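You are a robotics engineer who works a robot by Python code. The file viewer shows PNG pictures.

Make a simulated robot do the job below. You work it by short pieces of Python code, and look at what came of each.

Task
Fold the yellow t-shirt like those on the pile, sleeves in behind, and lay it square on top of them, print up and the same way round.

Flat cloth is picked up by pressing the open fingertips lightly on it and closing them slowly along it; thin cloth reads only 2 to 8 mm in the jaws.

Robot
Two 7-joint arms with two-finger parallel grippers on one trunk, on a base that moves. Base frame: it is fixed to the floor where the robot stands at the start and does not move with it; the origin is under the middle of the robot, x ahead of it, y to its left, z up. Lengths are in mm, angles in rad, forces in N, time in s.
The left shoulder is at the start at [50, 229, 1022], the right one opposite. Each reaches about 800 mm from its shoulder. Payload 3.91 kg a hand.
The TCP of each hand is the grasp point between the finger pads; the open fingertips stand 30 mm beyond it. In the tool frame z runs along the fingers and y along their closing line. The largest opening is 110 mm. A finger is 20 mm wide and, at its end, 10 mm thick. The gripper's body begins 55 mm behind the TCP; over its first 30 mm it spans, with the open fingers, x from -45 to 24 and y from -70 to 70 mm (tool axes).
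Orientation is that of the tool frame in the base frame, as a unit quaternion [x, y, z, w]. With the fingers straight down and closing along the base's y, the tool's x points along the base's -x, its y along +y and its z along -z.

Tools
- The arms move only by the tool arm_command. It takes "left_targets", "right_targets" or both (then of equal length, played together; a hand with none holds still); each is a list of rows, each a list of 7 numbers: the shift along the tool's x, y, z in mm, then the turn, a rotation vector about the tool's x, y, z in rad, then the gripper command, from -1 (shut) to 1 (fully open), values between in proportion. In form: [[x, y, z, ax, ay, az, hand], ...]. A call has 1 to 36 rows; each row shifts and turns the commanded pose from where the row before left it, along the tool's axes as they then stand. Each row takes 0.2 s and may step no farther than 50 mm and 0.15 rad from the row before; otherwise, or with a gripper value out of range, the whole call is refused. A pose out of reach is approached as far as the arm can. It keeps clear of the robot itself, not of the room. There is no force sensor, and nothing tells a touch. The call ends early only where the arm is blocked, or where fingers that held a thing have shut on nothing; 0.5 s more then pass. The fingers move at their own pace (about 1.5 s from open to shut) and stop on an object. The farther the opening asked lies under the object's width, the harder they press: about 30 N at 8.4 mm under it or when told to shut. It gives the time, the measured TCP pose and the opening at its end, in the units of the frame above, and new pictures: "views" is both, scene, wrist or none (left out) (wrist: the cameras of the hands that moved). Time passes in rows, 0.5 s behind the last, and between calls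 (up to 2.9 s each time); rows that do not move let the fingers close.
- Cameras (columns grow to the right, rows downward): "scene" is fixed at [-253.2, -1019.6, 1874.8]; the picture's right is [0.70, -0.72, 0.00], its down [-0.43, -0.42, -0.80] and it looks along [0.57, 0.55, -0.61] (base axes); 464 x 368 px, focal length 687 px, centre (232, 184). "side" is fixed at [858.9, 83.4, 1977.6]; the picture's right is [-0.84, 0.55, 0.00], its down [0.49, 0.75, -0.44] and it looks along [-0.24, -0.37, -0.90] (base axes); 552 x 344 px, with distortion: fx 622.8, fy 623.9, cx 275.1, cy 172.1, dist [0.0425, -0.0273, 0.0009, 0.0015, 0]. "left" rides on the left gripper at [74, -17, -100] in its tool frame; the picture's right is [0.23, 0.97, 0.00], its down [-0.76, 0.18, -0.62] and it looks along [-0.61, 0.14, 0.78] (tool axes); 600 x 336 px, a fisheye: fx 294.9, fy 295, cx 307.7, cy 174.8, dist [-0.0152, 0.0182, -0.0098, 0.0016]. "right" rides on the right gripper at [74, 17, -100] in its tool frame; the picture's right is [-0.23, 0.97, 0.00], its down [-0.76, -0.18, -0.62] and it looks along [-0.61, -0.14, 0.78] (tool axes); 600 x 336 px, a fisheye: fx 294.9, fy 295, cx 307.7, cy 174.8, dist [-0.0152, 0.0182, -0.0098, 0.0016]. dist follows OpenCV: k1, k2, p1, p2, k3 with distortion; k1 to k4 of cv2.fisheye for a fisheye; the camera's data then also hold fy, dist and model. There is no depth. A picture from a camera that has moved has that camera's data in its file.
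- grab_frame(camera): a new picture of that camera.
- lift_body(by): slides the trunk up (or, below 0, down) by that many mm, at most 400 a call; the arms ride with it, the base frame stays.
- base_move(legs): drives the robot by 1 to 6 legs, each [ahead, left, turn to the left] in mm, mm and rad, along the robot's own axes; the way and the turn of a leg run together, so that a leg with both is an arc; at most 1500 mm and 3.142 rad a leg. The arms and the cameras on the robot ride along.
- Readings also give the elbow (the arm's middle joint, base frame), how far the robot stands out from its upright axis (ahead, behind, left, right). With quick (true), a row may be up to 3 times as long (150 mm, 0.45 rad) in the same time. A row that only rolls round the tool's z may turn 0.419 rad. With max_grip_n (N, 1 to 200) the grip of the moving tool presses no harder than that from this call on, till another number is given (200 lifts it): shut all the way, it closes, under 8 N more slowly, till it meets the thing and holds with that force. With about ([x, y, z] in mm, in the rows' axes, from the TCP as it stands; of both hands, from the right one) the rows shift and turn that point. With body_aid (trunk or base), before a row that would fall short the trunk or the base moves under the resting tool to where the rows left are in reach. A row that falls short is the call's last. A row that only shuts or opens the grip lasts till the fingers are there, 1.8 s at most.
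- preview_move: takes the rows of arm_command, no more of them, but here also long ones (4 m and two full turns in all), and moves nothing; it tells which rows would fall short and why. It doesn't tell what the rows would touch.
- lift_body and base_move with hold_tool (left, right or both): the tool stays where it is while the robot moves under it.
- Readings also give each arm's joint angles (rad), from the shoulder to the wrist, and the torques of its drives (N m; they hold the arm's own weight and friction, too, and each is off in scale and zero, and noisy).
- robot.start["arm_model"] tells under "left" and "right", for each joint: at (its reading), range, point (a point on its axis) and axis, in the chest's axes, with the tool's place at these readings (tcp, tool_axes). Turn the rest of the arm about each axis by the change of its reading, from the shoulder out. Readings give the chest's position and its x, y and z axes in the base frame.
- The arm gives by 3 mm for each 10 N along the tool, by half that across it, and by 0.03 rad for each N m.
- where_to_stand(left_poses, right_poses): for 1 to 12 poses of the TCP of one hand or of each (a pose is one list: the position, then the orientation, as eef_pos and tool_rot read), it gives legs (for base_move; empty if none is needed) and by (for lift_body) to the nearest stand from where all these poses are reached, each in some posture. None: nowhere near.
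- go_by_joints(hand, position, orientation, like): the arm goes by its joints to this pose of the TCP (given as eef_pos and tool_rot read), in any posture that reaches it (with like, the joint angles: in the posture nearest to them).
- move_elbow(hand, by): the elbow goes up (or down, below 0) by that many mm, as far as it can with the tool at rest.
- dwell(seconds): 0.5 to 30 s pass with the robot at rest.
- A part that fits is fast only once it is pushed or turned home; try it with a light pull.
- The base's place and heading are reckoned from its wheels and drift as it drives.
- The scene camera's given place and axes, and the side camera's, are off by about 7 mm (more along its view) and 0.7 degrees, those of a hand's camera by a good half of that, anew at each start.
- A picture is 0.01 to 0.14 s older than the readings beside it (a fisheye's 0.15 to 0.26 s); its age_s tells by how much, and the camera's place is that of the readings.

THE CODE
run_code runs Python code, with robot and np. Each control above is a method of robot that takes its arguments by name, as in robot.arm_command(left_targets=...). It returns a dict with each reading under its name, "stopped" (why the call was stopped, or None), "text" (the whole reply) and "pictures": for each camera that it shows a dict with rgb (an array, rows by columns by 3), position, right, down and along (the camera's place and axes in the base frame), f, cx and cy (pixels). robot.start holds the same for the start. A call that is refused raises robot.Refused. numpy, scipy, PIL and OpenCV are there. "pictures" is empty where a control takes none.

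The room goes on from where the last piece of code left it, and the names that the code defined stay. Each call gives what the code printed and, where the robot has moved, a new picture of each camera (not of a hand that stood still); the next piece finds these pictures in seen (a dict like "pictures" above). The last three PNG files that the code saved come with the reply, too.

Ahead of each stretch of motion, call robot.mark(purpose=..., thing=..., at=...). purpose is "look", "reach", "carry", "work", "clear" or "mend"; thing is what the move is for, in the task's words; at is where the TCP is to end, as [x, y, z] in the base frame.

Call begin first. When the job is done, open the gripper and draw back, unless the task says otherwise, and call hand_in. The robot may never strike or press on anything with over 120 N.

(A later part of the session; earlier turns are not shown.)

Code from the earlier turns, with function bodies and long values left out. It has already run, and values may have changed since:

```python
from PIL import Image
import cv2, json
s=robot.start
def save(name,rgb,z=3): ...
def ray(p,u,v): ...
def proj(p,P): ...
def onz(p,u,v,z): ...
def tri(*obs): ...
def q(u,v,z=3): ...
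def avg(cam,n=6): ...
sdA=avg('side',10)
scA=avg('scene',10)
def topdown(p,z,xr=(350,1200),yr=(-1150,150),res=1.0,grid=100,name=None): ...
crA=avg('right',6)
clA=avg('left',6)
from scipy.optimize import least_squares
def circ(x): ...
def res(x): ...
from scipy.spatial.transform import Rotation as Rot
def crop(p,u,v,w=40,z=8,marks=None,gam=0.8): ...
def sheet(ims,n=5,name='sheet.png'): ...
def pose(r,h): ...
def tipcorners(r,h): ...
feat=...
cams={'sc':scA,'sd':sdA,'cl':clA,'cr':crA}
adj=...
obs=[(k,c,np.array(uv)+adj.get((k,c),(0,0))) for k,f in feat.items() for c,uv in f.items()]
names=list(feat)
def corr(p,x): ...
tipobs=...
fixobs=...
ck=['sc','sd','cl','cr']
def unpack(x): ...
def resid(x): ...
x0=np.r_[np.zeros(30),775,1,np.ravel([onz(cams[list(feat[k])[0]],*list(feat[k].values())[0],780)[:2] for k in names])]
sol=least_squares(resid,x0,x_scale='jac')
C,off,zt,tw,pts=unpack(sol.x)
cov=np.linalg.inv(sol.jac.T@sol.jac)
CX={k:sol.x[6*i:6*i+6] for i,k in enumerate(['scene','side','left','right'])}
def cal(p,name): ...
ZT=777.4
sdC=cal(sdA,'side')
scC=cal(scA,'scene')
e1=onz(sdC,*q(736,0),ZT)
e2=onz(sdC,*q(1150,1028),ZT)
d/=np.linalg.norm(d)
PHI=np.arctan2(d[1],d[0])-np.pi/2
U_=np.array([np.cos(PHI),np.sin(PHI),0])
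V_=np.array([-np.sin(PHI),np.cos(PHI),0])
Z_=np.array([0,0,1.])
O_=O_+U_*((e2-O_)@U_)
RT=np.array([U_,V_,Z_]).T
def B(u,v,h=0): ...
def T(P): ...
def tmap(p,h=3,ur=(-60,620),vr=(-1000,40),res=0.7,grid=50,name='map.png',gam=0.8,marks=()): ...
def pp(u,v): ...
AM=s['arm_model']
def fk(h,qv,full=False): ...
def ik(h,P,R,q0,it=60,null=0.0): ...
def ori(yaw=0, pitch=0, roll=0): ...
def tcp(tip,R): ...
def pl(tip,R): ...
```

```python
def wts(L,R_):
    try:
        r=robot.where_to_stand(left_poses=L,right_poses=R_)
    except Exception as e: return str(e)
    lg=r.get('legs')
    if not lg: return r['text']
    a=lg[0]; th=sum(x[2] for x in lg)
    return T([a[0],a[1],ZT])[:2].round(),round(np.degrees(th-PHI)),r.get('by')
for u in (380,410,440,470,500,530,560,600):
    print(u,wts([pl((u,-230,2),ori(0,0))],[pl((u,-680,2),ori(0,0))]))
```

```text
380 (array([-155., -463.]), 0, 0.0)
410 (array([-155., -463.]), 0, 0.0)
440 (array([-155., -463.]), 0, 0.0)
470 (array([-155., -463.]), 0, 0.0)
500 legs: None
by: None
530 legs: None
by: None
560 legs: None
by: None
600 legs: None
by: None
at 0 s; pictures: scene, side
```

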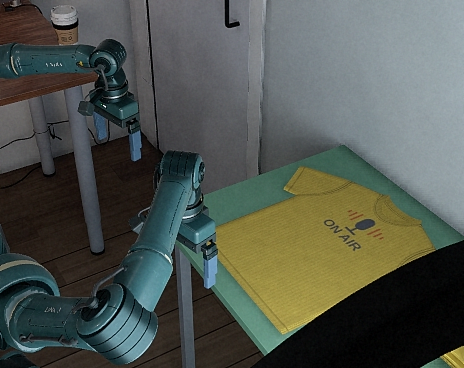

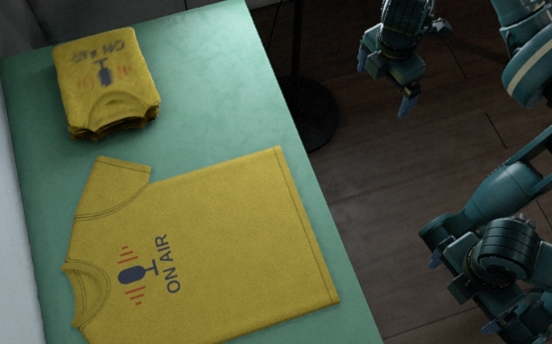

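```python
def ori(yaw=0,pitch=0,roll=0):
    R0=np.array([-U_,V_,-Z_]).T
    return Rot.from_rotvec(Z_*np.radians(yaw)).as_matrix()@R0@Rot.from_euler('XY',[roll,-pitch],degrees=True).as_matrix()
def chest(st):
    u,v,hd,z=st;P=B(u,v,0);P[2]=z
    return P,Rot.from_rotvec(Z_*(PHI+np.radians(hd))).as_matrix()
def simpath(st,path,q0=None,verbose=True,null=0.03,ch=None):
    Pc,Rc=chest(st) if ch is None else ch;qs={h:np.array(AM[h]['at']) if q0 is None else np.array(q0[h]) for h in('left','right')};worst=0
    for i,step in enumerate(path):
        line=''
        for h,(tip,R) in step.items():
            P=Rc.T@(tcp(tip,R)-Pc);qv,ep,er=ik(h,P,Rc.T@R,qs[h],null=null);qs[h]=qv
            _,_,pts_,_=fk(h,qv,True);el=T(Rc@pts_[3]+Pc);ext=np.linalg.norm(pts_[5]-pts_[1]);worst=max(worst,ep)
            line+=f"{h[0]} {np.round(tip).astype(int)} e{ep:.0f}/{er:.2f} x{ext:.0f} q{np.round(qv,1)} el{el.round().astype(int)} | "
        if verbose and i%verbose==0: print(line)
    return worst,qs
LEN=441;PL,PR=0,20
def linepose(c,yaw,roll,L=None):
    L=L or LEN
    d=np.array([np.cos(np.radians(yaw)),np.sin(np.radians(yaw)),0]);c=np.array(c,float)
    return {'left':(c-d*L/2,ori(yaw,PL,roll)),'right':(c+d*L/2,ori(yaw,PR,roll))}
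from scipy.interpolate import PchipInterpolator
def spline(keys,n):
    keys=np.array(keys,float);t=np.linspace(0,1,len(keys));return PchipInterpolator(t,keys)(np.linspace(0,1,n))
keys=[(284.5,-211,120,0,0),(284.5,-211,2,0,0),(290,-260,130,0,0),(300,-330,270,-5,0),(340,-360,400,-30,-15),(440,-330,410,-65,-40),(540,-296,410,-90,-55),(420,-296,280,-90,-50),(270,-296,140,-90,-45),(125,-296,15,-90,-40)]
path=[linepose(k[:3],k[3],k[4]) for k in spline(keys,19)]
simpath((-185,-310,15,1100),path,verbose=1);
```

```text
l [  64 -211  120] e0/0.00 x293 q[ 2.1  0.3 -1.9  2.3 -1.3  1.1 -1.6] el[ 45  65 459] | r [ 505 -211  120] e244/0.46 x540 q[-1.1  2.5  1.   1.1 -1.4  1.1 -2. ] el[ 201 -609  427] | 
l [  64 -211   31] e0/0.00 x302 q[ 1.9  0.2 -2.1  2.2 -1.6  1.  -1.4] el[ 77  45 408] | r [ 505 -211   31] e279/0.52 x532 q[-1.1  2.5  0.9  1.2 -1.5  0.9 -1.9] el[ 201 -610  424] | 
l [  64 -211    2] e0/0.00 x310 q[ 1.8  0.2 -2.1  2.2 -1.7  1.  -1.4] el[ 85  43 382] | r [ 505 -211    2] e294/0.54 x530 q[-1.1  2.5  0.9  1.2 -1.5  0.8 -1.8] el[ 201 -611  424] | 
l [  66 -228   49] e0/0.00 x308 q[ 1.9  0.2 -2.   2.2 -1.5  1.1 -1.4] el[ 80  39 406] | r [ 507 -228   49] e254/0.48 x533 q[-1.1  2.5  0.9  1.2 -1.4  0.9 -1.9] el[ 201 -610  424] | 
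l [  70 -260  130] e0/0.00 x324 q[ 2.   0.2 -1.8  2.2 -1.3  1.2 -1.5] el[ 71  25 446] | r [ 510 -260  130] e195/0.37 x540 q[-1.1  2.5  1.   1.1 -1.4  1.1 -2.1] el[ 201 -609  426] | 
l [  73 -291  200] e0/0.00 x358 q[ 2.1  0.1 -1.6  2.  -1.1  1.4 -1.6] el[ 63   4 475] | r [ 514 -303  200] e144/0.28 x547 q[-1.1  2.5  1.1  1.1 -1.4  1.3 -2.2] el[ 200 -609  428] | 
l [  80 -311  270] e0/0.00 x399 q[ 2.2  0.1 -1.5  1.8 -1.   1.5 -1.7] el[ 52 -12 499] | r [ 520 -349  270] e113/0.21 x560 q[-1.1  2.5  1.3  1.  -1.4  1.4 -2.3] el[ 200 -608  431] | 
l [ 102 -294  350] e0/0.00 x450 q[ 2.3  0.  -1.4  1.6 -0.9  1.8 -2. ] el[ 34 -22 524] | r [ 528 -407  350] e97/0.18 x579 q[-1.1  2.5  1.3  0.8 -1.5  1.6 -2.3] el[ 193 -609  445] | 
l [ 149 -250  400] e0/0.00 x484 q[ 2.3  0.  -1.4  1.4 -1.   2.  -2.4] el[ 23 -25 537] | r [ 531 -470  400] e50/0.09 x585 q[-1.   2.5  1.3  0.7 -1.4  1.6 -2.1] el[ 180 -613  468] | 
l [ 236 -186  407] e0/0.00 x487 q[ 2.3  0.1 -1.5  1.4 -1.4  1.9 -3. ] el[ 24   2 528] | r [ 534 -512  407] e0/0.00 x558 q[-0.9  2.5  1.2  1.  -1.4  1.4 -1.7] el[ 163 -643  475] | 
l [ 347 -130  410] e0/0.45 x500 q[ 2.3  0.2 -1.7  1.4 -1.6  1.5 -3. ] el[ 20  28 520] | r [ 533 -530  410] e0/0.00 x520 q[-0.8  2.3  1.1  1.2 -1.6  1.3 -1.2] el[ 142 -676  476] | 
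l [469 -91 410] e0/0.91 x550 q[ 2.2  0.2 -1.9  1.  -1.6  1.1 -3. ] el[ 44  25 492] | r [ 536 -527  410] e0/0.00 x499 q[-0.8  2.4  1.   1.4 -1.8  1.3 -0.7] el[ 141 -665  487] | 
l [540 -76 410] e1/1.35 x594 q[ 2.   0.1 -1.7  0.6 -1.6  0.9 -3. ] el[ 80  -5 445] | r [ 540 -516  410] e0/0.00 x499 q[-0.8  2.5  0.9  1.4 -1.9  1.3 -0.5] el[ 148 -641  497] | 
l [497 -76 362] e0/1.04 x544 q[ 2.1  0.3 -1.9  1.1 -1.6  0.8 -3. ] el[ 49  51 465] | r [ 497 -516  362] e0/0.00 x447 q[-0.7  2.4  0.9  1.6 -2.   1.4 -0.3] el[ 135 -669  492] | 
l [420 -76 280] e0/0.58 x458 q[ 2.4  0.3 -2.4  1.6 -1.6  0.5 -3. ] el[  0  50 528] | r [ 420 -516  280] e0/0.00 x359 q[-0.7  2.3  0.8  2.  -2.   1.4 -0.1] el[ 122 -700  477] | 
l [347 -76 210] e11/0.03 x382 q[ 2.4  0.3 -2.5  1.9 -2.1  0.5 -3. ] el[-17  50 543] | r [ 347 -516  210] e0/0.00 x284 q[-0.7  2.2  0.7  2.3 -2.1  1.5  0.2] el[ 122 -709  466] | 
l [270 -76 140] e0/0.00 x312 q[ 2.3  0.4 -2.5  2.2 -2.4  0.7 -2.8] el[-14  99 504] | r [ 270 -516  140] e17/0.05 x232 q[-0.8  2.4  0.5  2.5 -2.2  1.5  0.6] el[ 143 -674  476] | 
l [197 -76  76] e0/0.00 x259 q[ 2.1  0.5 -2.5  2.4 -2.7  0.9 -2.6] el[ -3 133 448] | r [ 197 -516   76] e63/0.19 x232 q[-1.1  2.5  0.5  2.5 -2.4  1.6  1. ] el[ 194 -619  436] | 
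l [125 -76  15] e16/0.09 x232 q[ 1.7  0.8 -2.4  2.5 -2.8  1.2 -2.8] el[-31 187 330] | r [ 125 -516   15] e158/0.57 x232 q[-1.1  2.5  0.4  2.5 -2.5  1.8  1.3] el[ 202 -617  417] |
at 0 s; pictures: none, as the robot has not moved
```

```python
PL,PR=10,20
def linepose(c,yaw,roll,L=None):
    L=L or LEN
    d=np.array([np.cos(np.radians(yaw)),np.sin(np.radians(yaw)),0]);c=np.array(c,float)
    return {'left':(c-d*L/2,ori(yaw+180,PL,-roll)),'right':(c+d*L/2,ori(yaw,PR,roll))}
q0={'left':[1.6,0.3,-1.6,2.0,-1.4,1.2,1.4],'right':[1.6,0.3,-1.6,1.0,-1.4,1.2,-2.6]}
st=(-185,-310,15,1080)
keys=[(284.5,-211,120,0,0),(284.5,-211,2,0,0),(290,-260,100,0,0),(295,-330,230,0,0)]
w,qs=simpath(st,[linepose(k[:3],k[3],k[4]) for k in spline(keys,7)],q0,verbose=1)
print()
st=(-185,-310,15,1260)
keys=[(295,-330,410,0,0),(345,-340,410,-30,-10),(430,-320,410,-62,-30),(540,-296,410,-90,-50),(420,-296,280,-90,-45),(270,-296,140,-90,-40),(125,-296,15,-90,-35)]
w,qs=simpath(st,[linepose(k[:3],k[3],k[4]) for k in spline(keys,13)],qs,verbose=1)
```

```text
l [  64 -211  120] e0/0.00 x329 q[ 1.8  0.4 -1.6  2.1 -1.2  1.5  1.5] el[ 63  86 362] | r [ 505 -211  120] e0/0.00 x593 q[ 1.7  0.  -1.8  0.6 -1.6  1.3 -2.3] el[ 217 -423  332] | 
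l [  64 -211   33] e0/0.00 x332 q[ 1.6  0.3 -1.8  2.1 -1.5  1.4  1.5] el[ 72  81 316] | r [ 505 -211   33] e0/0.00 x596 q[ 1.5 -0.  -1.8  0.6 -1.7  1.2 -2.2] el[ 216 -417  285] | 
l [  64 -211    2] e0/0.00 x338 q[ 1.6  0.3 -1.9  2.1 -1.5  1.3  1.5] el[ 74  78 297] | r [ 505 -211    2] e0/0.00 x600 q[ 1.5 -0.  -1.8  0.5 -1.7  1.1 -2.2] el[ 211 -409  267] | 
l [  66 -228   37] e0/0.00 x340 q[ 1.6  0.3 -1.8  2.1 -1.4  1.4  1.5] el[ 81  65 316] | r [ 507 -228   37] e0/0.00 x589 q[ 1.5  0.1 -1.8  0.7 -1.7  1.2 -2.2] el[ 223 -440  289] | 
l [  70 -260  100] e0/0.00 x355 q[ 1.7  0.2 -1.7  2.  -1.3  1.4  1.6] el[ 89  38 351] | r [ 510 -260  100] e0/0.00 x574 q[ 1.7  0.2 -1.8  0.8 -1.7  1.3 -2.2] el[ 230 -479  325] | 
l [  72 -292  161] e0/0.00 x382 q[ 1.8  0.1 -1.5  1.9 -1.1  1.5  1.6] el[ 91   8 387] | r [ 513 -292  161] e0/0.00 x566 q[ 1.8  0.3 -1.7  0.9 -1.6  1.4 -2.3] el[ 229 -508  355] | 
l [  74 -330  230] e0/0.00 x425 q[ 2.  -0.  -1.4  1.7 -1.   1.6  1.5] el[ 85 -31 427] | r [ 516 -330  230] e0/0.00 x567 q[ 1.9  0.4 -1.7  0.9 -1.6  1.5 -2.3] el[ 221 -530  387] | 

l [  74 -330  410] e0/0.00 x425 q[ 2.  -0.  -1.5  1.7 -1.   1.6  1.5] el[ 83 -31 612] | r [ 516 -330  410] e0/0.00 x567 q[ 1.9  0.4 -1.7  0.9 -1.6  1.5 -2.3] el[ 221 -530  567] | 
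l [ 103 -282  410] e0/0.00 x429 q[ 2.   0.  -1.5  1.7 -1.   1.7  1.2] el[ 80 -11 610] | r [ 529 -394  410] e0/0.00 x562 q[ 1.9  0.5 -1.7  0.9 -1.6  1.5 -2.2] el[ 218 -569  565] | 
l [ 154 -230  410] e0/0.00 x441 q[ 2.   0.1 -1.6  1.7 -1.1  1.8  0.8] el[ 74   4 614] | r [ 536 -450  410] e0/0.00 x551 q[ 1.9  0.6 -1.7  1.  -1.6  1.4 -1.9] el[ 209 -611  561] | 
l [ 231 -174  410] e0/0.00 x458 q[ 2.   0.1 -1.7  1.6 -1.4  1.8  0.4] el[ 68  17 617] | r [ 536 -492  410] e0/0.00 x528 q[ 1.9  0.8 -1.7  1.2 -1.7  1.4 -1.6] el[ 192 -655  555] | 
l [ 326 -125  410] e0/0.00 x479 q[ 2.   0.2 -1.8  1.5 -1.7  1.6 -0.1] el[ 67  29 610] | r [ 534 -515  410] e0/0.00 x496 q[ 1.9  0.9 -1.7  1.4 -1.9  1.3 -1.2] el[ 176 -685  548] | 
l [458 -88 410] e0/0.00 x529 q[ 1.9  0.2 -1.8  1.2 -1.9  1.2 -0.5] el[ 81  29 577] | r [ 536 -522  410] e0/0.00 x472 q[ 1.9  0.9 -1.8  1.5 -2.1  1.3 -0.7] el[ 176 -688  544] | 
l [540 -76 410] e0/0.00 x575 q[ 1.8  0.1 -1.8  0.8 -1.9  0.9 -0.8] el[ 98   5 543] | r [ 540 -516  410] e0/0.00 x469 q[ 1.9  0.8 -1.8  1.5 -2.3  1.4 -0.4] el[ 187 -670  543] | 
l [497 -76 362] e0/0.00 x533 q[ 1.8  0.2 -1.8  1.2 -2.1  1.  -0.6] el[ 84  47 539] | r [ 497 -516  362] e0/0.00 x427 q[ 1.8  0.9 -1.9  1.7 -2.3  1.5 -0.3] el[ 177 -691  528] | 
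l [420 -76 280] e0/0.00 x467 q[ 1.7  0.4 -1.9  1.5 -2.3  1.  -0.3] el[ 64  91 518] | r [ 420 -516  280] e0/0.00 x364 q[ 1.7  1.  -1.9  2.  -2.4  1.5 -0. ] el[ 165 -712  501] | 
l [347 -76 210] e0/0.00 x414 q[ 1.6  0.5 -2.   1.8 -2.5  1.1 -0.1] el[ 48 116 489] | r [ 347 -516  210] e0/0.00 x318 q[ 1.6  1.  -2.   2.2 -2.6  1.6  0.2] el[ 161 -717  472] | 
l [270 -76 140] e0/0.00 x373 q[ 1.5  0.5 -2.1  2.  -2.7  1.2  0.1] el[ 33 132 449] | r [ 270 -516  140] e0/0.00 x293 q[ 1.4  1.  -2.1  2.3 -2.7  1.7  0.4] el[ 164 -708  434] | 
l [197 -76  76] e4/0.02 x353 q[ 1.3  0.6 -2.2  2.  -2.8  1.3  0.2] el[ 16 138 405] | r [ 197 -516   76] e1/0.00 x295 q[ 1.2  0.8 -2.3  2.3 -2.8  1.7  0.7] el[ 176 -676  396] | 
l [125 -76  15] e12/0.11 x352 q[ 1.4  0.3 -2.5  2.  -2.8  1.3  0.7] el[ 57  88 408] | r [ 125 -516   15] e1/0.00 x319 q[ 1.1  0.6 -2.5  2.2 -2.8  1.7  1. ] el[ 187 -615  351] |
at 0 s; pictures: none, as the robot has not moved
```

```python
from scipy.spatial.transform import Slerp
last=s
CMD={h:pose(s,h) for h in('left','right')}
GR={'left':1.0,'right':1.0}
def g(mm): return float(np.clip(mm/55.-1,-1,1))
def mkrows(h,seq,start=None):
    p,R=CMD[h] if start is None else start;rows=[]
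    for P,Rn,gg in seq:
        rows.append([float(x) for x in np.r_[R.T@(P-p),Rot.from_matrix(R.T@Rn).as_rotvec(),gg]]);p,R=P,Rn
    return rows
def inrobot(st,tip,R):
    Pc,Rc=chest(st);P=Rc.T@(tcp(tip,R)-Pc)+np.array([0,0,st[3]]);return P,Rc.T@R
ST1=(-185,-315,18,1022)
PL,PR=10,22
lp=linepose((284.5,-211,2),0,0)
w,qs=simpath(ST1,[lp],q0,verbose=1)
preR=inrobot(ST1,(450,-211,190),lp['right'][1]);preL=inrobot(ST1,(80,-211,190),lp['left'][1])
print(preR[0],preL[0])
gR=inrobot(ST1,(505,-211,2),lp['right'][1])
r=robot.preview_move(right_targets=mkrows('right',[(*preR,1),(*gR,1)]));print(r['text'])
print(ik('right',preR[0]-[0,0,1022],preR[1],qs['right'],null=0.03),ik('left',preL[0]-[0,0,1022],preL[1],qs['left'],null=0.03))
```

```text
l [  64 -211    2] e0/0.00 x337 q[ 1.7  0.3 -1.8  2.1 -1.4  1.4  1.4] el[ 55  81 271] | r [ 505 -211    2] e0/0.00 x579 q[ 1.6  0.1 -1.8  0.8 -1.7  1.2 -2.1] el[ 235 -441  250] | 
[625.37  -93.843 995.216] [289.122  15.411 996.944]
right hand would fall short: row 1, 2 (row 1: joint 1, 2 at its end (1 is at the shoulder); short by 118.0 mm and 0.157 rad; another posture of the arm reaches the last pose; with body_aid the robot looks for a place from which the rows are in reach)
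(array([ 1.938,  0.206, -1.734,  1.019, -1.565,  1.517, -2.033]), np.float64(0.002327806012654978), np.float64(1.1846357792434648e-05)) (array([ 1.993,  0.307, -1.452,  1.903, -0.937,  1.703,  1.348]), np.float64(0.0018011662615607462), np.float64(1.410645470570685e-05))
at 0 s; pictures: scene, side
```

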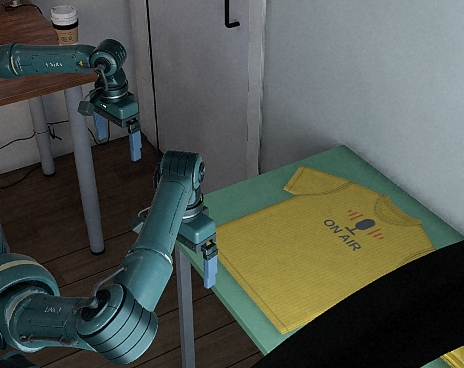

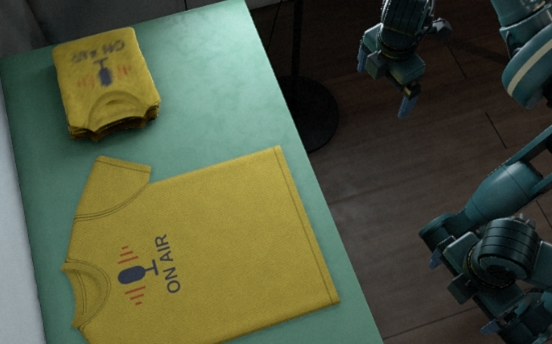

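```python
def resample(fn,vmax=40,wmax=0.12,ramp=2,N=400):
    # fn(t)->{hand:(P,R,grip)} ; returns list of samples with smooth speed
    ts=np.linspace(0,1,N);S=[fn(t) for t in ts];c=[0]
    for a,b in zip(S[:-1],S[1:]):
        c.append(c[-1]+max(max(np.linalg.norm(b[h][0]-a[h][0])/vmax,np.linalg.norm(Rot.from_matrix(a[h][1].T@b[h][1]).as_rotvec())/wmax) for h in a)+1e-9)
    c=np.array(c);n=1
    while True:
        w=np.minimum(1,np.minimum(np.arange(1,n+1),np.arange(n,0,-1))/(ramp+1.))
        if w.sum()>=c[-1]:break
        n+=1
    return [fn(np.interp(x,c,ts)) for x in np.cumsum(w)/w.sum()*c[-1]]
LOG=[]
def show(r):
    for h in('left','right'):
        p,R=pose(r,h);print(h,'tip',T(p+30*R[:,2]).round(1),'err',((p-CMD[h][0])@RT).round(1),round(np.linalg.norm(Rot.from_matrix(R.T@CMD[h][1]).as_rotvec()),3),'gap',r[h+'_finger_gap'],'q',np.round(r[h+'_joint angles'],2),'tq',r[h+'_joint torques'],'el',T(r[h+'_elbow']).round())
    print('t',r['time'],'stopped',r['stopped'],'chest',r['chest position'])
def play(S,views='none',quiet=False,**kw):
    global last
    for i in range(0,len(S),36):
        ch=S[i:i+36];a={h+'_targets':mkrows(h,[x[h] for x in ch]) for h in ch[0]}
        r=robot.arm_command(**a,views=views,**kw);last=r;LOG.append(r)
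        for h in ch[0]: CMD[h]=ch[-1][h][:2];GR[h]=ch[-1][h][2]
        if r['stopped']:
            print(r['text']);break
    if not quiet: show(r)
    return r
def prev(S):
    idx=np.unique(np.linspace(0,len(S)-1,min(36,len(S))).round().astype(int))
    return robot.preview_move(**{h+'_targets':mkrows(h,[S[i][h] for i in idx]) for h in S[0]})['text']
def goto(targets,via=None):
    st_={h:(CMD[h][0],CMD[h][1],GR[h]) for h in targets}
    def fn(t):
        o={}
        for h,(P,R,gg) in targets.items():
            p0,R0,g0=st_[h];w=Rot.from_matrix(R0.T@R).as_rotvec()
            if via and h in via: p=(1-t)**2*p0+2*t*(1-t)*via[h]+t*t*P
            else: p=p0+(P-p0)*t
            o[h]=(p,R0@Rot.from_rotvec(w*t).as_matrix(),g0+(gg-g0)*min(1,t*1.3))
        return o
    return fn
def sync(r):
    global last
    last=r
    for h in('left','right'): CMD[h]=pose(r,h)
S=resample(goto({'left':(*preL,g(50))}),45,0.145,ramp=1);print(len(S),prev(S))
robot.mark(purpose='reach',thing='yellow t-shirt',at=[float(x) for x in preL[0]])
r=play(S)
qR=ik('right',preR[0]-[0,0,1022],preR[1],qs['right'],null=0.03)[0]
robot.mark(purpose='reach',thing='yellow t-shirt',at=[float(x) for x in preR[0]])
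r=robot.go_by_joints(hand='right',position=[float(x) for x in preR[0]],orientation=[float(x) for x in Rot.from_matrix(preR[1]).as_quat()],like=[float(x) for x in qR])
print(r['text']);CMD['right']=preR;last=r;show(r)
```

```text
21 every row is in reach
left tip [-274.   -89.7  190.8] err [-0.2 -0.4  0.8] 0.004 gap 50.1 q [ 2.63  0.18 -2.1   1.9  -0.43  1.29  0.85] tq [8.73, 1.12, 3.33, -6.12, 0.32, -0.1, -0.06] el [-411.  131.  508.]
right tip [-124.7 -422.1  222.3] err [ 0.  -0.1  0. ] 0.0 gap 110.1 q [-0.09  2.08  0.48  1.98 -0.96  1.66 -2.55] tq [5.66, 9.07, 5.2, -3.72, 0.01, 0.08, 0.03] el [-332. -635.  403.]
t 5.0 stopped None chest [-0.0, -0.0, 1021.9]
time: 9.3
left_eef_pos: [288.9, 15.3, 997.5]
left_tool_rot: [0.984, -0.155, -0.087, -0.015]
left_finger_gap: 50.1
left_joint angles: [2.628, 0.175, -2.094, 1.899, -0.431, 1.29, 0.85]
left_joint torques: [8.74, 1.58, 2.93, -5.39, 0.35, -0.13, 0.06]
left_elbow: [210.0, 266.0, 1285.0]
right_eef_pos: [626.0, -93.6, 995.1]
right_tool_rot: [0.155, 0.969, -0.03, 0.188]
right_finger_gap: 110.1
right_joint angles: [1.93, 0.202, -1.717, 1.012, -1.578, 1.527, -2.035]
right_joint torques: [14.76, 1.07, 5.23, -1.98, -0.36, -0.1, 0.02]
right_elbow: [338.8, -271.9, 1126.9]
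trunk travel left (down, up): [-242.0, 261.0]
robot x, y, heading: [4.0, 1.9, -0.002]
stands out: [660.0, 300.0, 330.0, 340.0]
chest position: [0.0, 0.1, 1021.2]
chest axes: [[1.0, 0.0, -0.0001], [0.0, 1.0, -0.0002], [0.0001, 0.0002, 1.0]]
left tip [-274.   -89.4  190.6] err [-0.2 -0.2  0.6] 0.004 gap 50.1 q [ 2.63  0.18 -2.09  1.9  -0.43  1.29  0.85] tq [8.74, 1.58, 2.93, -5.39, 0.35, -0.13, 0.06] el [-411.  131.  508.]
right tip [  96.4 -105.9  189.9] err [ 0.5  0.4 -0.1] 0.003 gap 110.1 q [ 1.93  0.2  -1.72  1.01 -1.58  1.53 -2.04] tq [14.76, 1.07, 5.23, -1.98, -0.36, -0.1, 0.02] el [-144. -353.  350.]
t 9.3 stopped None chest [0.0, 0.1, 1021.2]
at 9 s; pictures: scene, right, left, side
```

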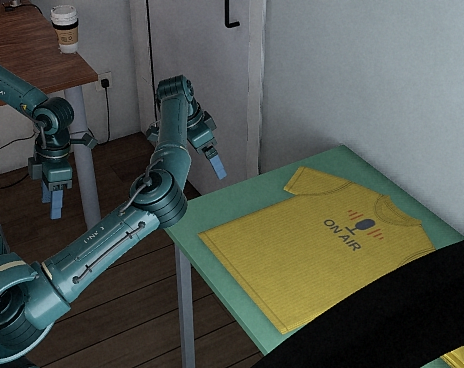

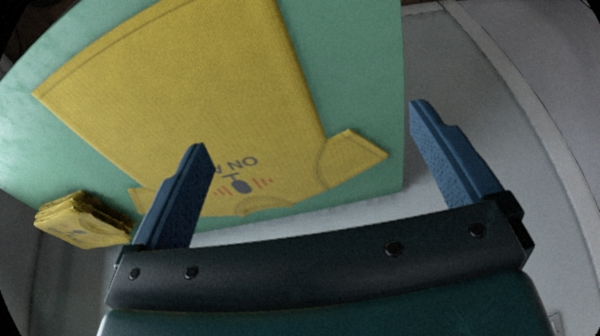

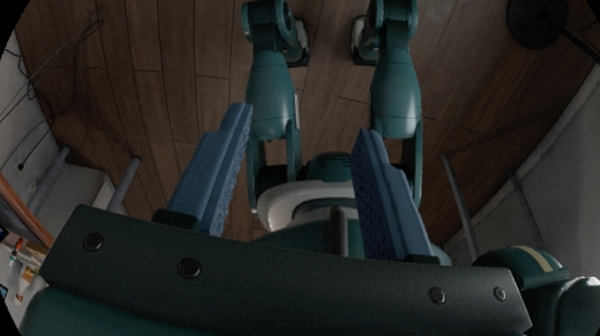

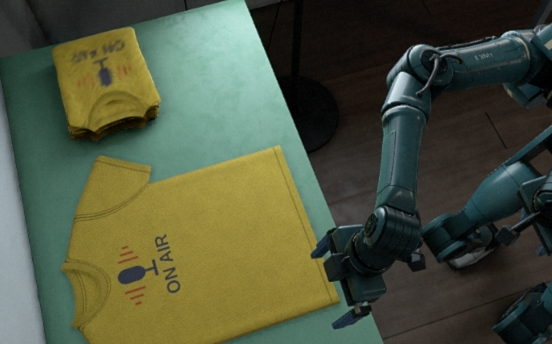

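```python
L1=cal(avg('left',5),'left');S1=cal(avg('side',5),'side');R1=cal(avg('right',5),'right');C1=cal(avg('scene',4),'scene')
def gam(p,g_=0.6): return (np.clip(p['rgb']/255.,0,1)**g_*255).astype(np.uint8)
save('l.png',gam(L1),3);save('side.png',gam(S1),3);save('r.png',gam(R1,0.8),3)
```

```text
at 9 s; pictures: l.png, side.png, r.png
```

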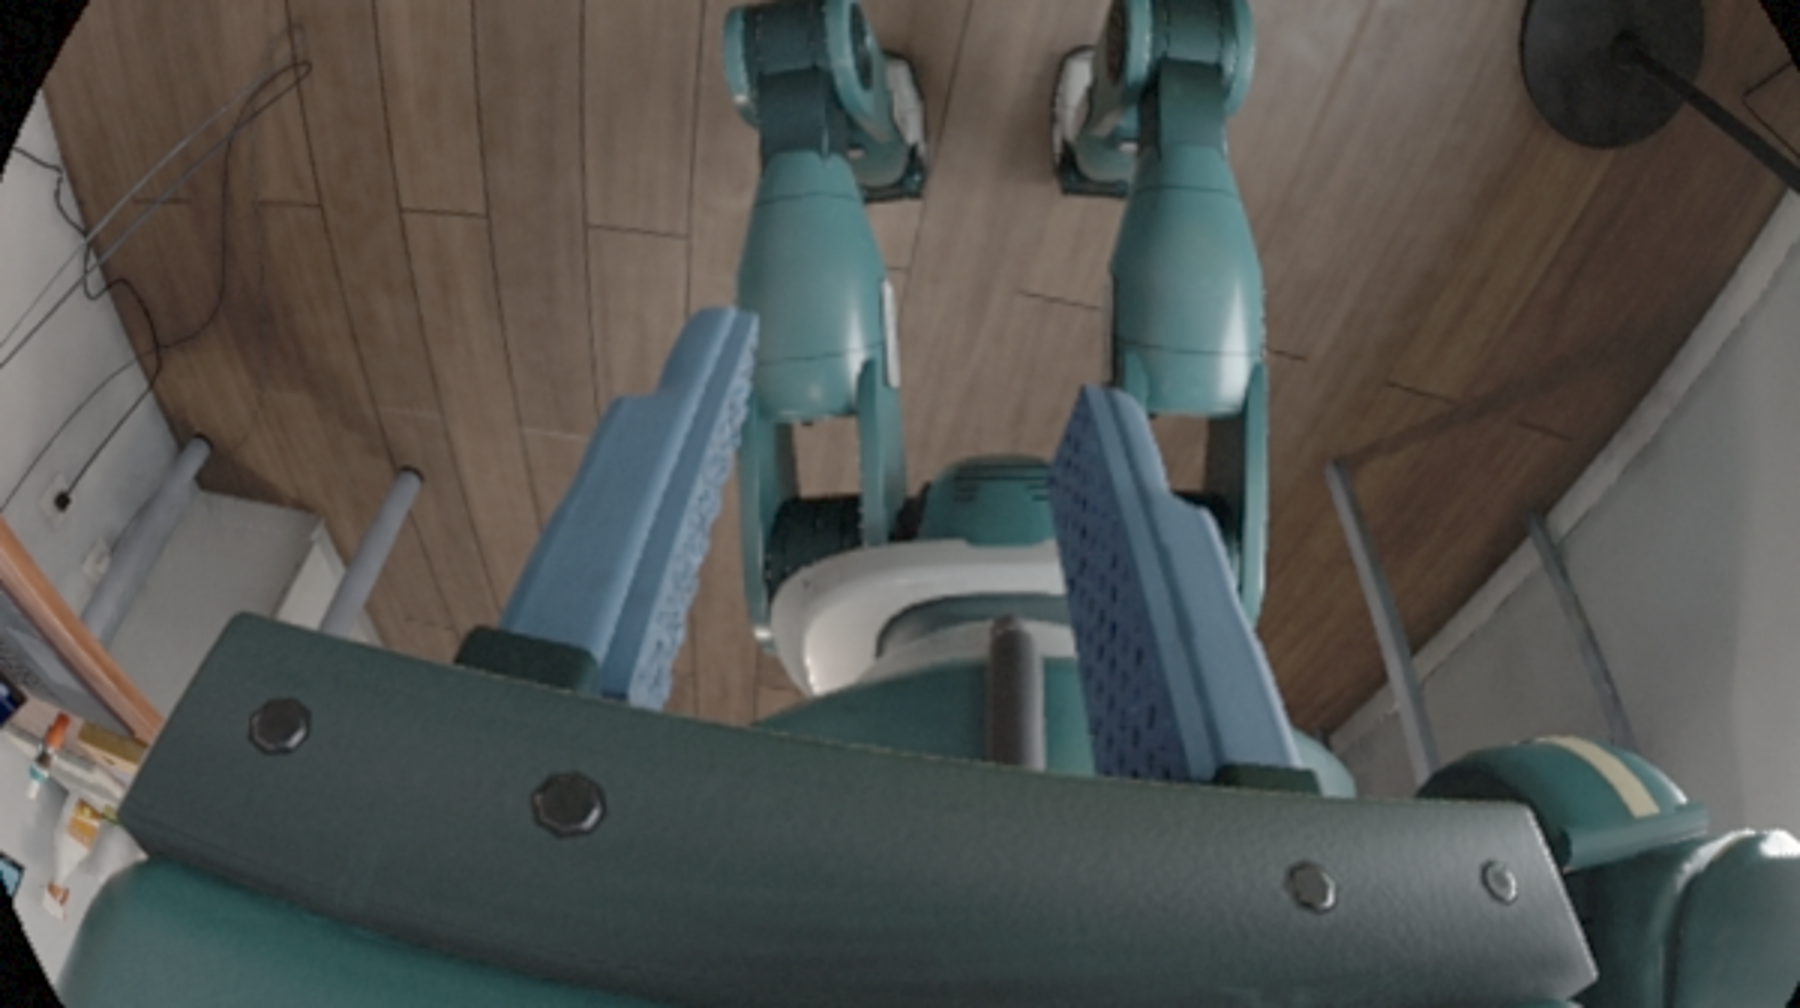

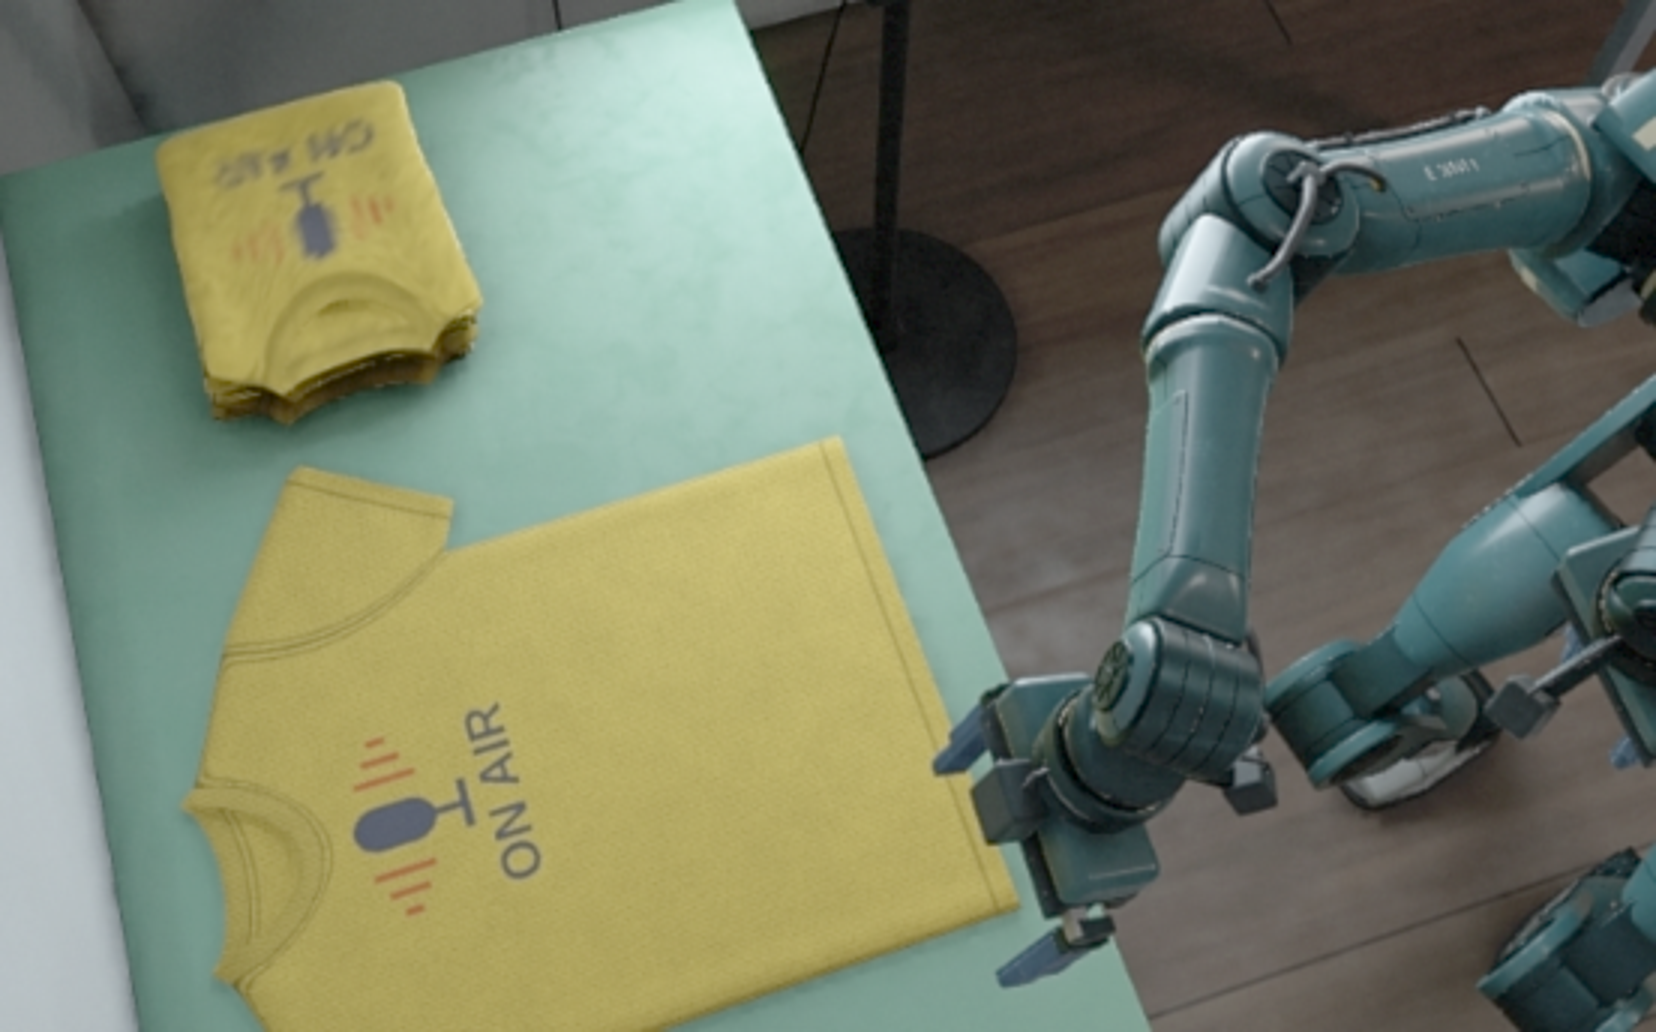

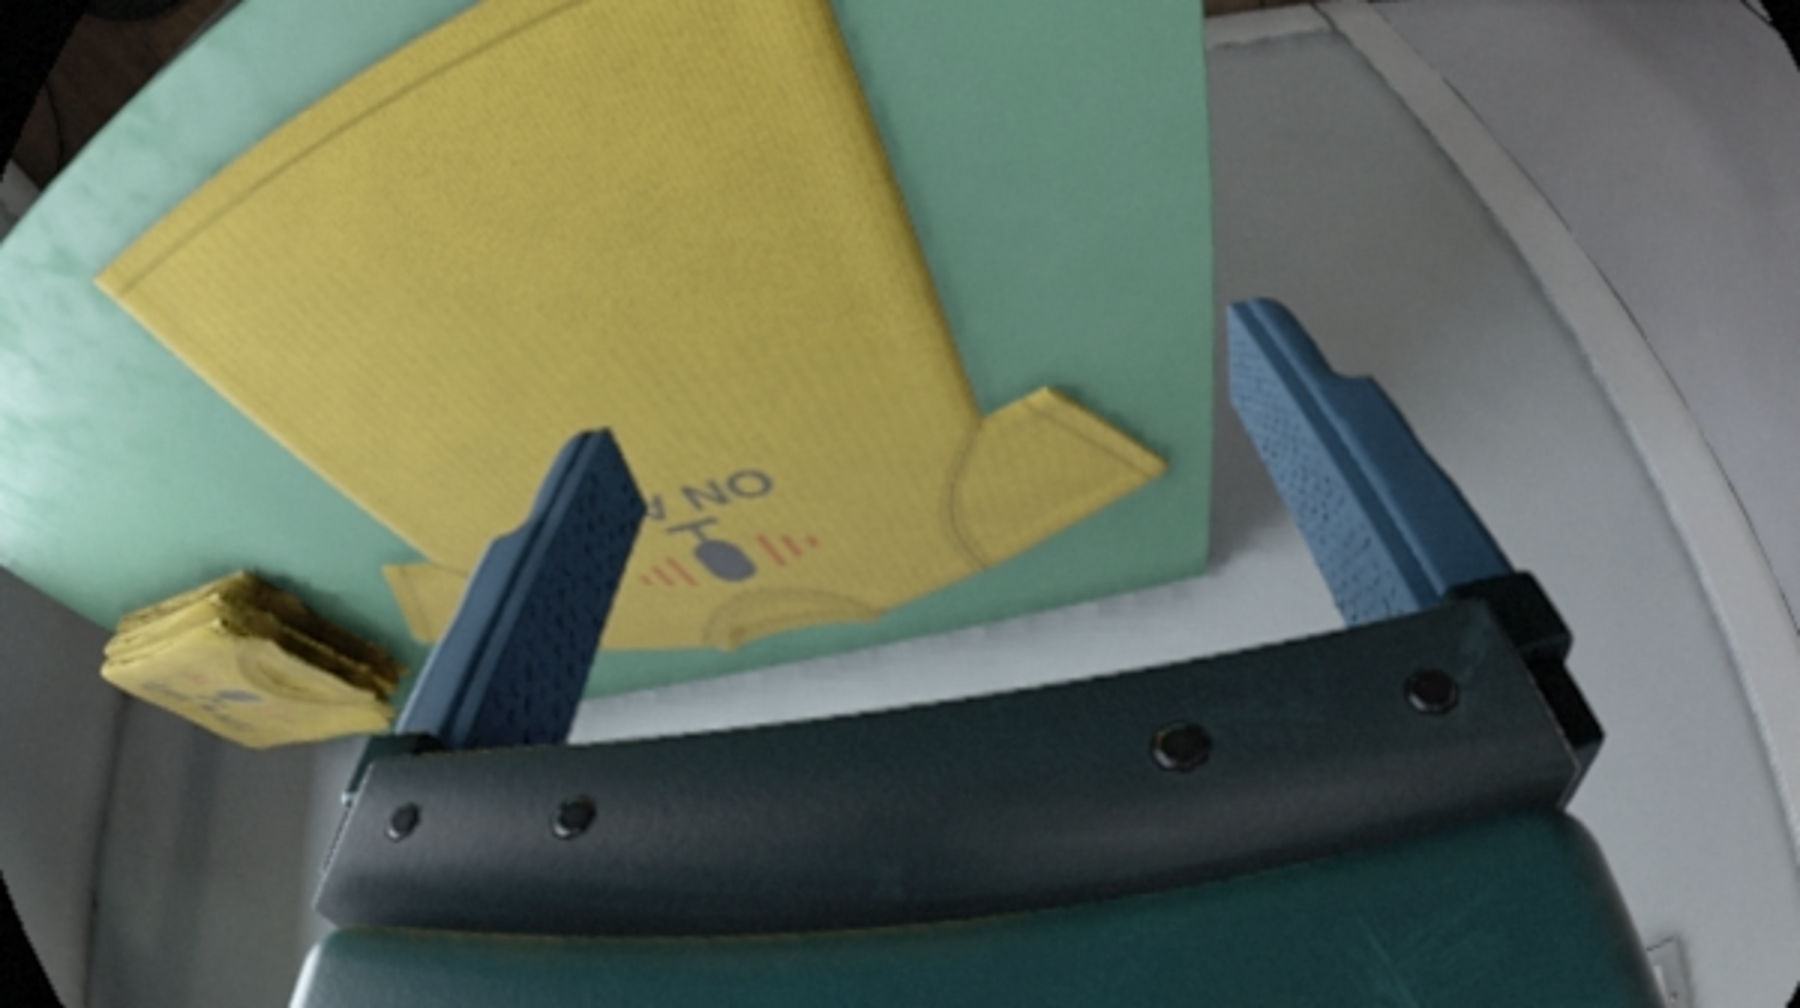

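```python
print('kneeR',tri((L1,*q(1188,66)),(S1,*q(1345,690))))
print('kneeL',tri((L1,*q(795,72)),(S1,*q(1565,948))))
print('thigh ring1',tri((L1,*q(1188,188)),(S1,*q(1432,615))))
print('thigh ring2',tri((L1,*q(1190,354)),(S1,*q(1545,520))))
def ony(p,u,v,y): o,d=ray(p,u,v);return (o+d*(y-o[1])/d[1]).round()
def onx(p,u,v,x): o,d=ray(p,u,v);return (o+d*(x-o[0])/d[0]).round()
print('hip',onx(L1,*q(820,540),0),onx(L1,*q(1255,590),0),onx(L1,*q(760,635),0))
print('pelvis front',[onx(L1,*q(1000,560),x) for x in (60,90,120)])
print('pile',tri((R1,*q(214,624)),(S1,*pp(1045,722))),tri((R1,*q(103,675)),(S1,*pp(820,145))),tri((R1,*q(256,746)),(S1,*pp(185,315))))
for X in [tri((R1,*q(214,624)),(S1,*pp(1045,722)))[0],tri((R1,*q(103,675)),(S1,*pp(820,145)))[0],tri((R1,*q(256,746)),(S1,*pp(185,315)))[0],tri((R1,*q(237,696)),(S1,*pp(605,535)))[0]]: print(T(X).round())
for nm,uv in dict(hemR=(93,284),slLlo=(1047,386),slLhi=(1170,466),mic=(725,560),O=(750,485)).items(): print(nm,T(onz(R1,*q(*uv),ZT+4)).round(1))
Image.fromarray(gam(R1,0.8)[175:260,25:145]).resize((1200,850),Image.BICUBIC).save('pile.png')
```

```text
kneeR (array([ 147. , -157.7,  406.6]), [1.9, 1.9])
kneeL (array([205.5, 114.1, 548.6]), [4.9, 4.9])
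thigh ring1 (array([   8. , -178.6,  352.6]), [3.1, 3.1])
thigh ring2 (array([ -73.4, -166.4,  485.2]), [7.0, 7.0])
hip [  0. 106. 751.] [   0. -134.  794.] [  0. 131. 816.]
pelvis front [array([ 60.,   4., 817.]), array([ 90.,   4., 842.]), array([120.,   4., 867.])]
pile (array([ 665.4, -650.1,  852.6]), [4.0, 4.0]) (array([ 622.6, -844.5,  865.2]), [0.5, 0.5]) (array([ 793.4, -887.7,  866.8]), [1.0, 1.0])
[ 271. -632.   75.]
[ 281. -830.   88.]
[ 457. -827.   89.]
[ 364. -725.   83.]
hemR [  61.7 -501.3    4. ]
slLlo [339.6 -84.8   4. ]
slLhi [442.4 -21.5   4. ]
mic [ 445.1 -314.2    4. ]
O [ 368.3 -261.3    4. ]
at 9 s; pictures: pile.png
```

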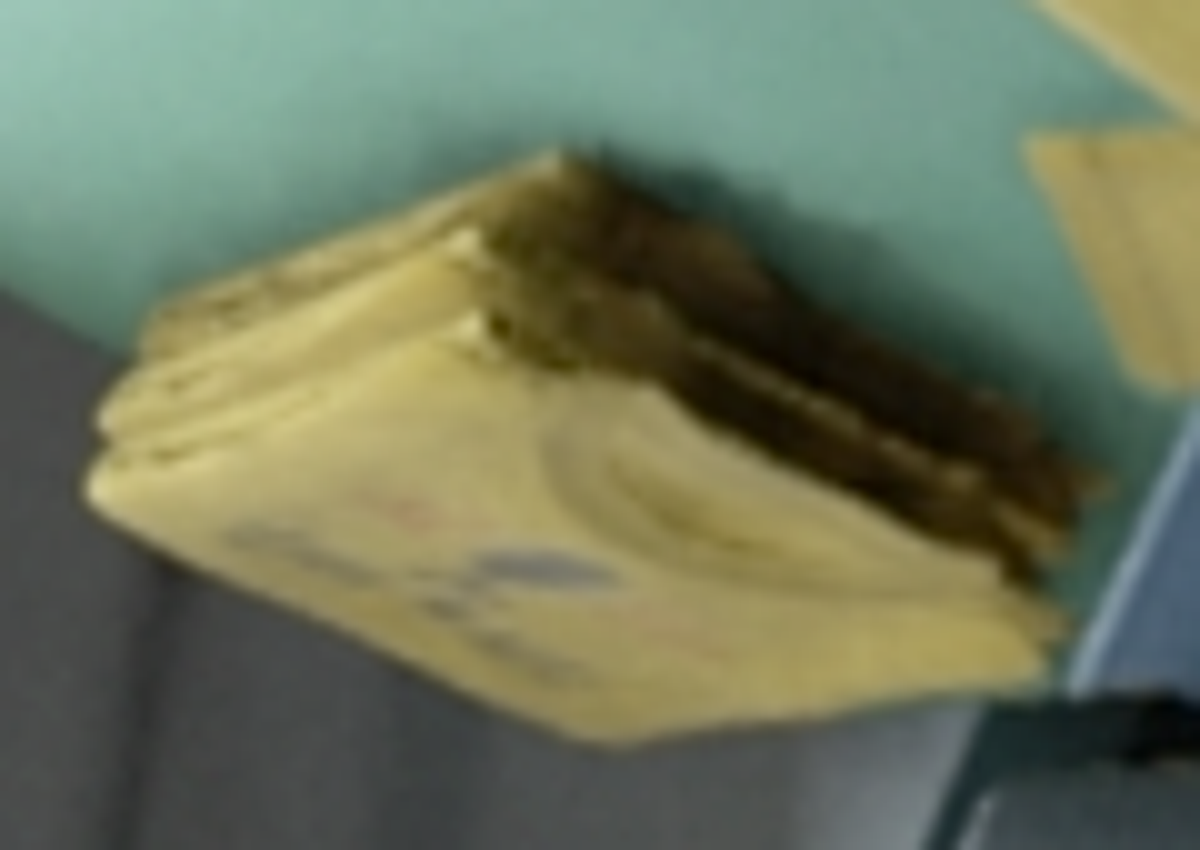

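```python
r1=last
R1raw=avg('right',5);L1raw=avg('left',5);S1raw=avg('side',5);C1raw=avg('scene',5)
cams2={'sc':scA,'sd':sdA,'cl':clA,'cr':crA,'r1':R1raw,'c1':C1raw,'l1':L1raw,'s1':S1raw}
new=[('hemR','r1',q(93,284)),('slLlo','r1',q(1047,386)),('slLhi','r1',q(1170,466)),('mic','r1',q(725,560)),('O','r1',q(750,485)),('slRlo','r1',q(382,565)),('neckL','r1',q(878,621)),('neckR','r1',q(728,651)),('tFL','r1',q(1207,571)),
('slLhi','sc',q(899,498)),('tFL','sc',q(1030,434)),('tNL','c1',(161,201)),('hemL','c1',(198,234))]
ims=[]
for k,c,(u,v) in new:
    im=crop(cams2[c],u,v,w=24,z=10);cv2.putText(im,k+' '+c,(2,14),0,0.5,(255,255,255),1);ims.append(im)
T_=proj(cal(R1raw,'right'),tipcorners(r1,'right'))
for uv in [(202.3,142.0),(215.1,168.6),(407.9,100.7),(408.9,132.7)]: ims.append(crop(R1raw,*uv,w=24,z=10))
for uv in [(202.3,142.0),(215.1,168.6),(407.9,100.7),(408.9,132.7)]: ims.append(crop(crA,*uv,w=24,z=10))
sheet(ims,6)
for p_,rr in((crA,s),(R1raw,r1)):
    P,R=pose(rr,'right');print(R.T@(p_['position']-P),R.T@p_['along'])
```

```text
[  72.838   16.916 -100.38 ] [-0.607 -0.141  0.782]
[ 72.838  17.025 -99.988] [-0.607 -0.142  0.782]
at 9 s; pictures: sheet.png
```

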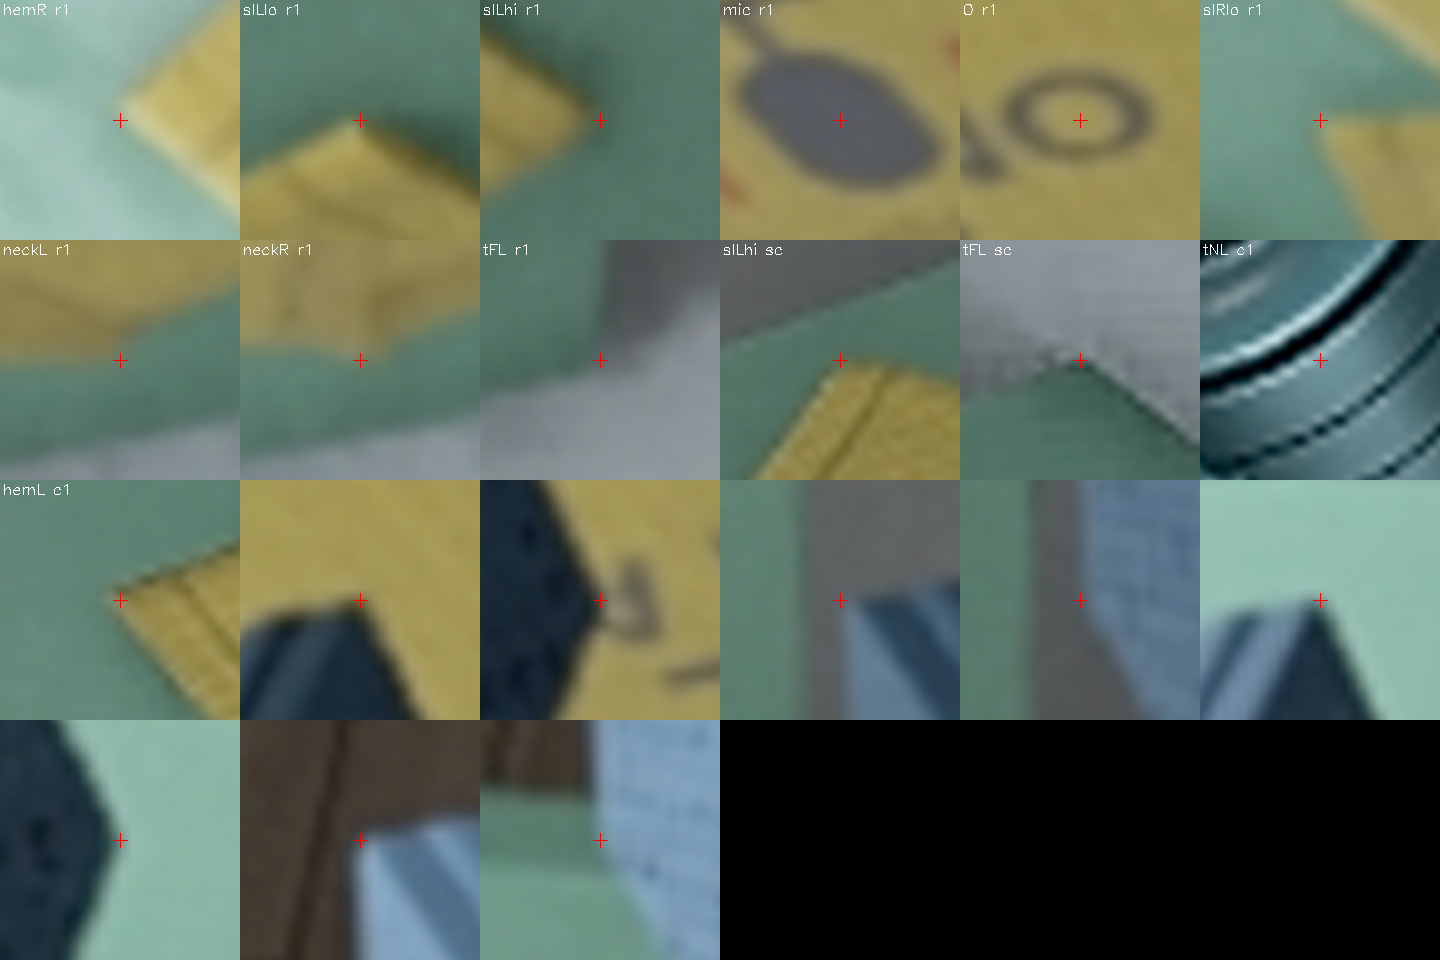

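```python
adj2={('hemR','r1'):(-.5,-1),('slLlo','r1'):(0,-.4),('slLhi','r1'):(0,-.2),('O','r1'):(-.1,-.3),('slRlo','r1'):(-.5,-.2),('neckL','r1'):(-1.2,-.1),('neckR','r1'):(.5,.3),('tFL','r1'):(-.1,.9),('slLhi','sc'):(-.2,0),('tFL','sc'):(0,-.2),('hemL','c1'):(-1.3,-.5)}
OBS=list(obs)+[(k,c,np.array(uv)+adj2.get((k,c),(0,0))) for k,c,uv in new if (k,c)!=('tNL','c1')]
VIEW={'sc':('scene',scA),'sd':('side',sdA),'cl':('left',clA),'cr':('right',crA),'r1':('right',R1raw),'c1':('scene',C1raw)}
HV=['cl','cr','r1']
TIP=[('cl',s,'left',tipobs['cl'][1]),('cr',s,'right',tipobs['cr'][1])]
FIX=[('sd','cl',s,'left',-60,(435.2,263.8)),('sd','cl',s,'left',60,(487.0,328.4)),('sd','cr',s,'right',-60,(362.5,68.5)),('sd','cr',s,'right',60,(402.8,114.4)),
 ('sc','cl',s,'left',-60,(136.3,158.6)),('sc','cl',s,'left',60,(101.6,137.2)),('sc','cr',s,'right',-60,(209.7,285.0))]
CN=['scene','side','left','right']
def BA(verbose=True):
    nm=sorted({o[0] for o in OBS});nv=len(HV)
    def up(x):
        cx={k:x[6*i:6*i+6] for i,k in enumerate(CN)};vo={k:x[24+6*i:30+6*i] for i,k in enumerate(HV)};j=24+6*nv
        return cx,vo,x[j:j+4],dict(zip(nm,x[j+4:].reshape(-1,2)))
    def res(x):
        cx,vo,(z,he,hm,tw),P=up(x);r=[]
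        Cc={k:corr(p,cx[n]) for k,(n,p) in VIEW.items()};Cw={k:(corr(p,vo[k]) if k in vo else p) for k,p in Cc.items()}
        for k,c,uv in OBS:
            hh=0 if k[0]=='t' else hm if k in('mic','O') else he
            r+=list((proj(Cw[c],np.r_[P[k],z+hh])[0]-uv)/0.7)
        for c,rr,h,L in TIP:
            p,R=pose(rr,h)
            for t,uv in L:
                t=np.array(t,float);t[0]*=tw;r+=list((proj(Cc[c],p+R@t)[0]-uv)/1.5)
        for c,v,rr,h,y,uv in FIX:
            p,R=pose(rr,h); r+=list((proj(Cc[c],p+Cw[v]['position']-Cc[v]['position']+R@np.array([0,y,30]))[0]-uv)/0.9)
        for i,k in enumerate(CN):
            sp,sa=(np.array([5,5,11]),0.008) if i<2 else (np.array([3,3,7]),0.005)
            r+=list(cx[k][:3]/sp)+list(cx[k][3:]/sa)
        for k in HV: r+=list(vo[k][:3]/2.2)+list(vo[k][3:]/0.004)
        r+=[(tw-1)/0.1,(he-4)/2,(hm-7)/4]
        return np.array(r)
    x0=np.r_[np.zeros(24+6*nv),778,4,7,1,np.ravel([[onz(VIEW[c][1],*uv,780)[:2] for k2,c,uv in OBS if k2==k][0] for k in nm])]
    so=least_squares(res,x0,x_scale='jac');cov=np.linalg.inv(so.jac.T@so.jac);j=24+6*nv
    cx,vo,zz,P=up(so.x)
    if verbose:
        print('cost',so.cost,zz,np.sqrt(np.diag(cov))[j:j+4]);print(cx);print(vo)
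        print({k:T(np.r_[v,ZT])[:2].round(1) for k,v in P.items()})
        print([(o[0],o[1],e.round(1)) for o,e in zip(OBS,so.fun[:2*len(OBS)].reshape(-1,2)) if np.abs(e).max()>1.2])
    return cx,vo,zz,P
cx,vo,zz,PP=BA()
```

```text
cost 21.633196965132438 [777.218   4.758   5.522   0.941] [2.7   1.435 1.644 0.03 ]
{'scene': array([ 0.14 , -2.324, -7.028, -0.001,  0.007,  0.002]), 'side': array([-0.248,  1.944,  3.46 , -0.002,  0.001,  0.007]), 'left': array([ 1.577, -2.22 , 12.337,  0.   ,  0.004, -0.003]), 'right': array([ 0.599, -1.308, -2.55 ,  0.008,  0.007,  0.001])}
{'cl': array([-0.873,  1.   ,  1.355, -0.001,  0.002, -0.001]), 'cr': array([ 0.758,  0.921, -2.338, -0.003,  0.004, -0.003]), 'r1': array([-1.486, -2.304,  0.215,  0.009, -0.   ,  0.006])}
{'O': array([ 347.9, -255.6]), 'hemL': array([  50. , -124.6]), 'hemR': array([  50.3, -489. ]), 'mic': array([ 420.2, -305.5]), 'neckL': array([ 549.7, -246.7]), 'neckR': array([ 551.3, -365.1]), 'slLhi': array([424. , -23.7]), 'slLlo': array([326.8, -85.6]), 'slRhi': array([ 428.9, -589.3]), 'slRlo': array([ 328.5, -527.3]), 'tFL': array([597.3,   4.1]), 'tNL': array([0.7, 1.7])}
[('slRlo', 'r1', array([ 0.6, -1.4])), ('neckR', 'r1', array([ 0.7, -1.3]))]
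at 9 s; pictures: none, as the robot has not moved
```

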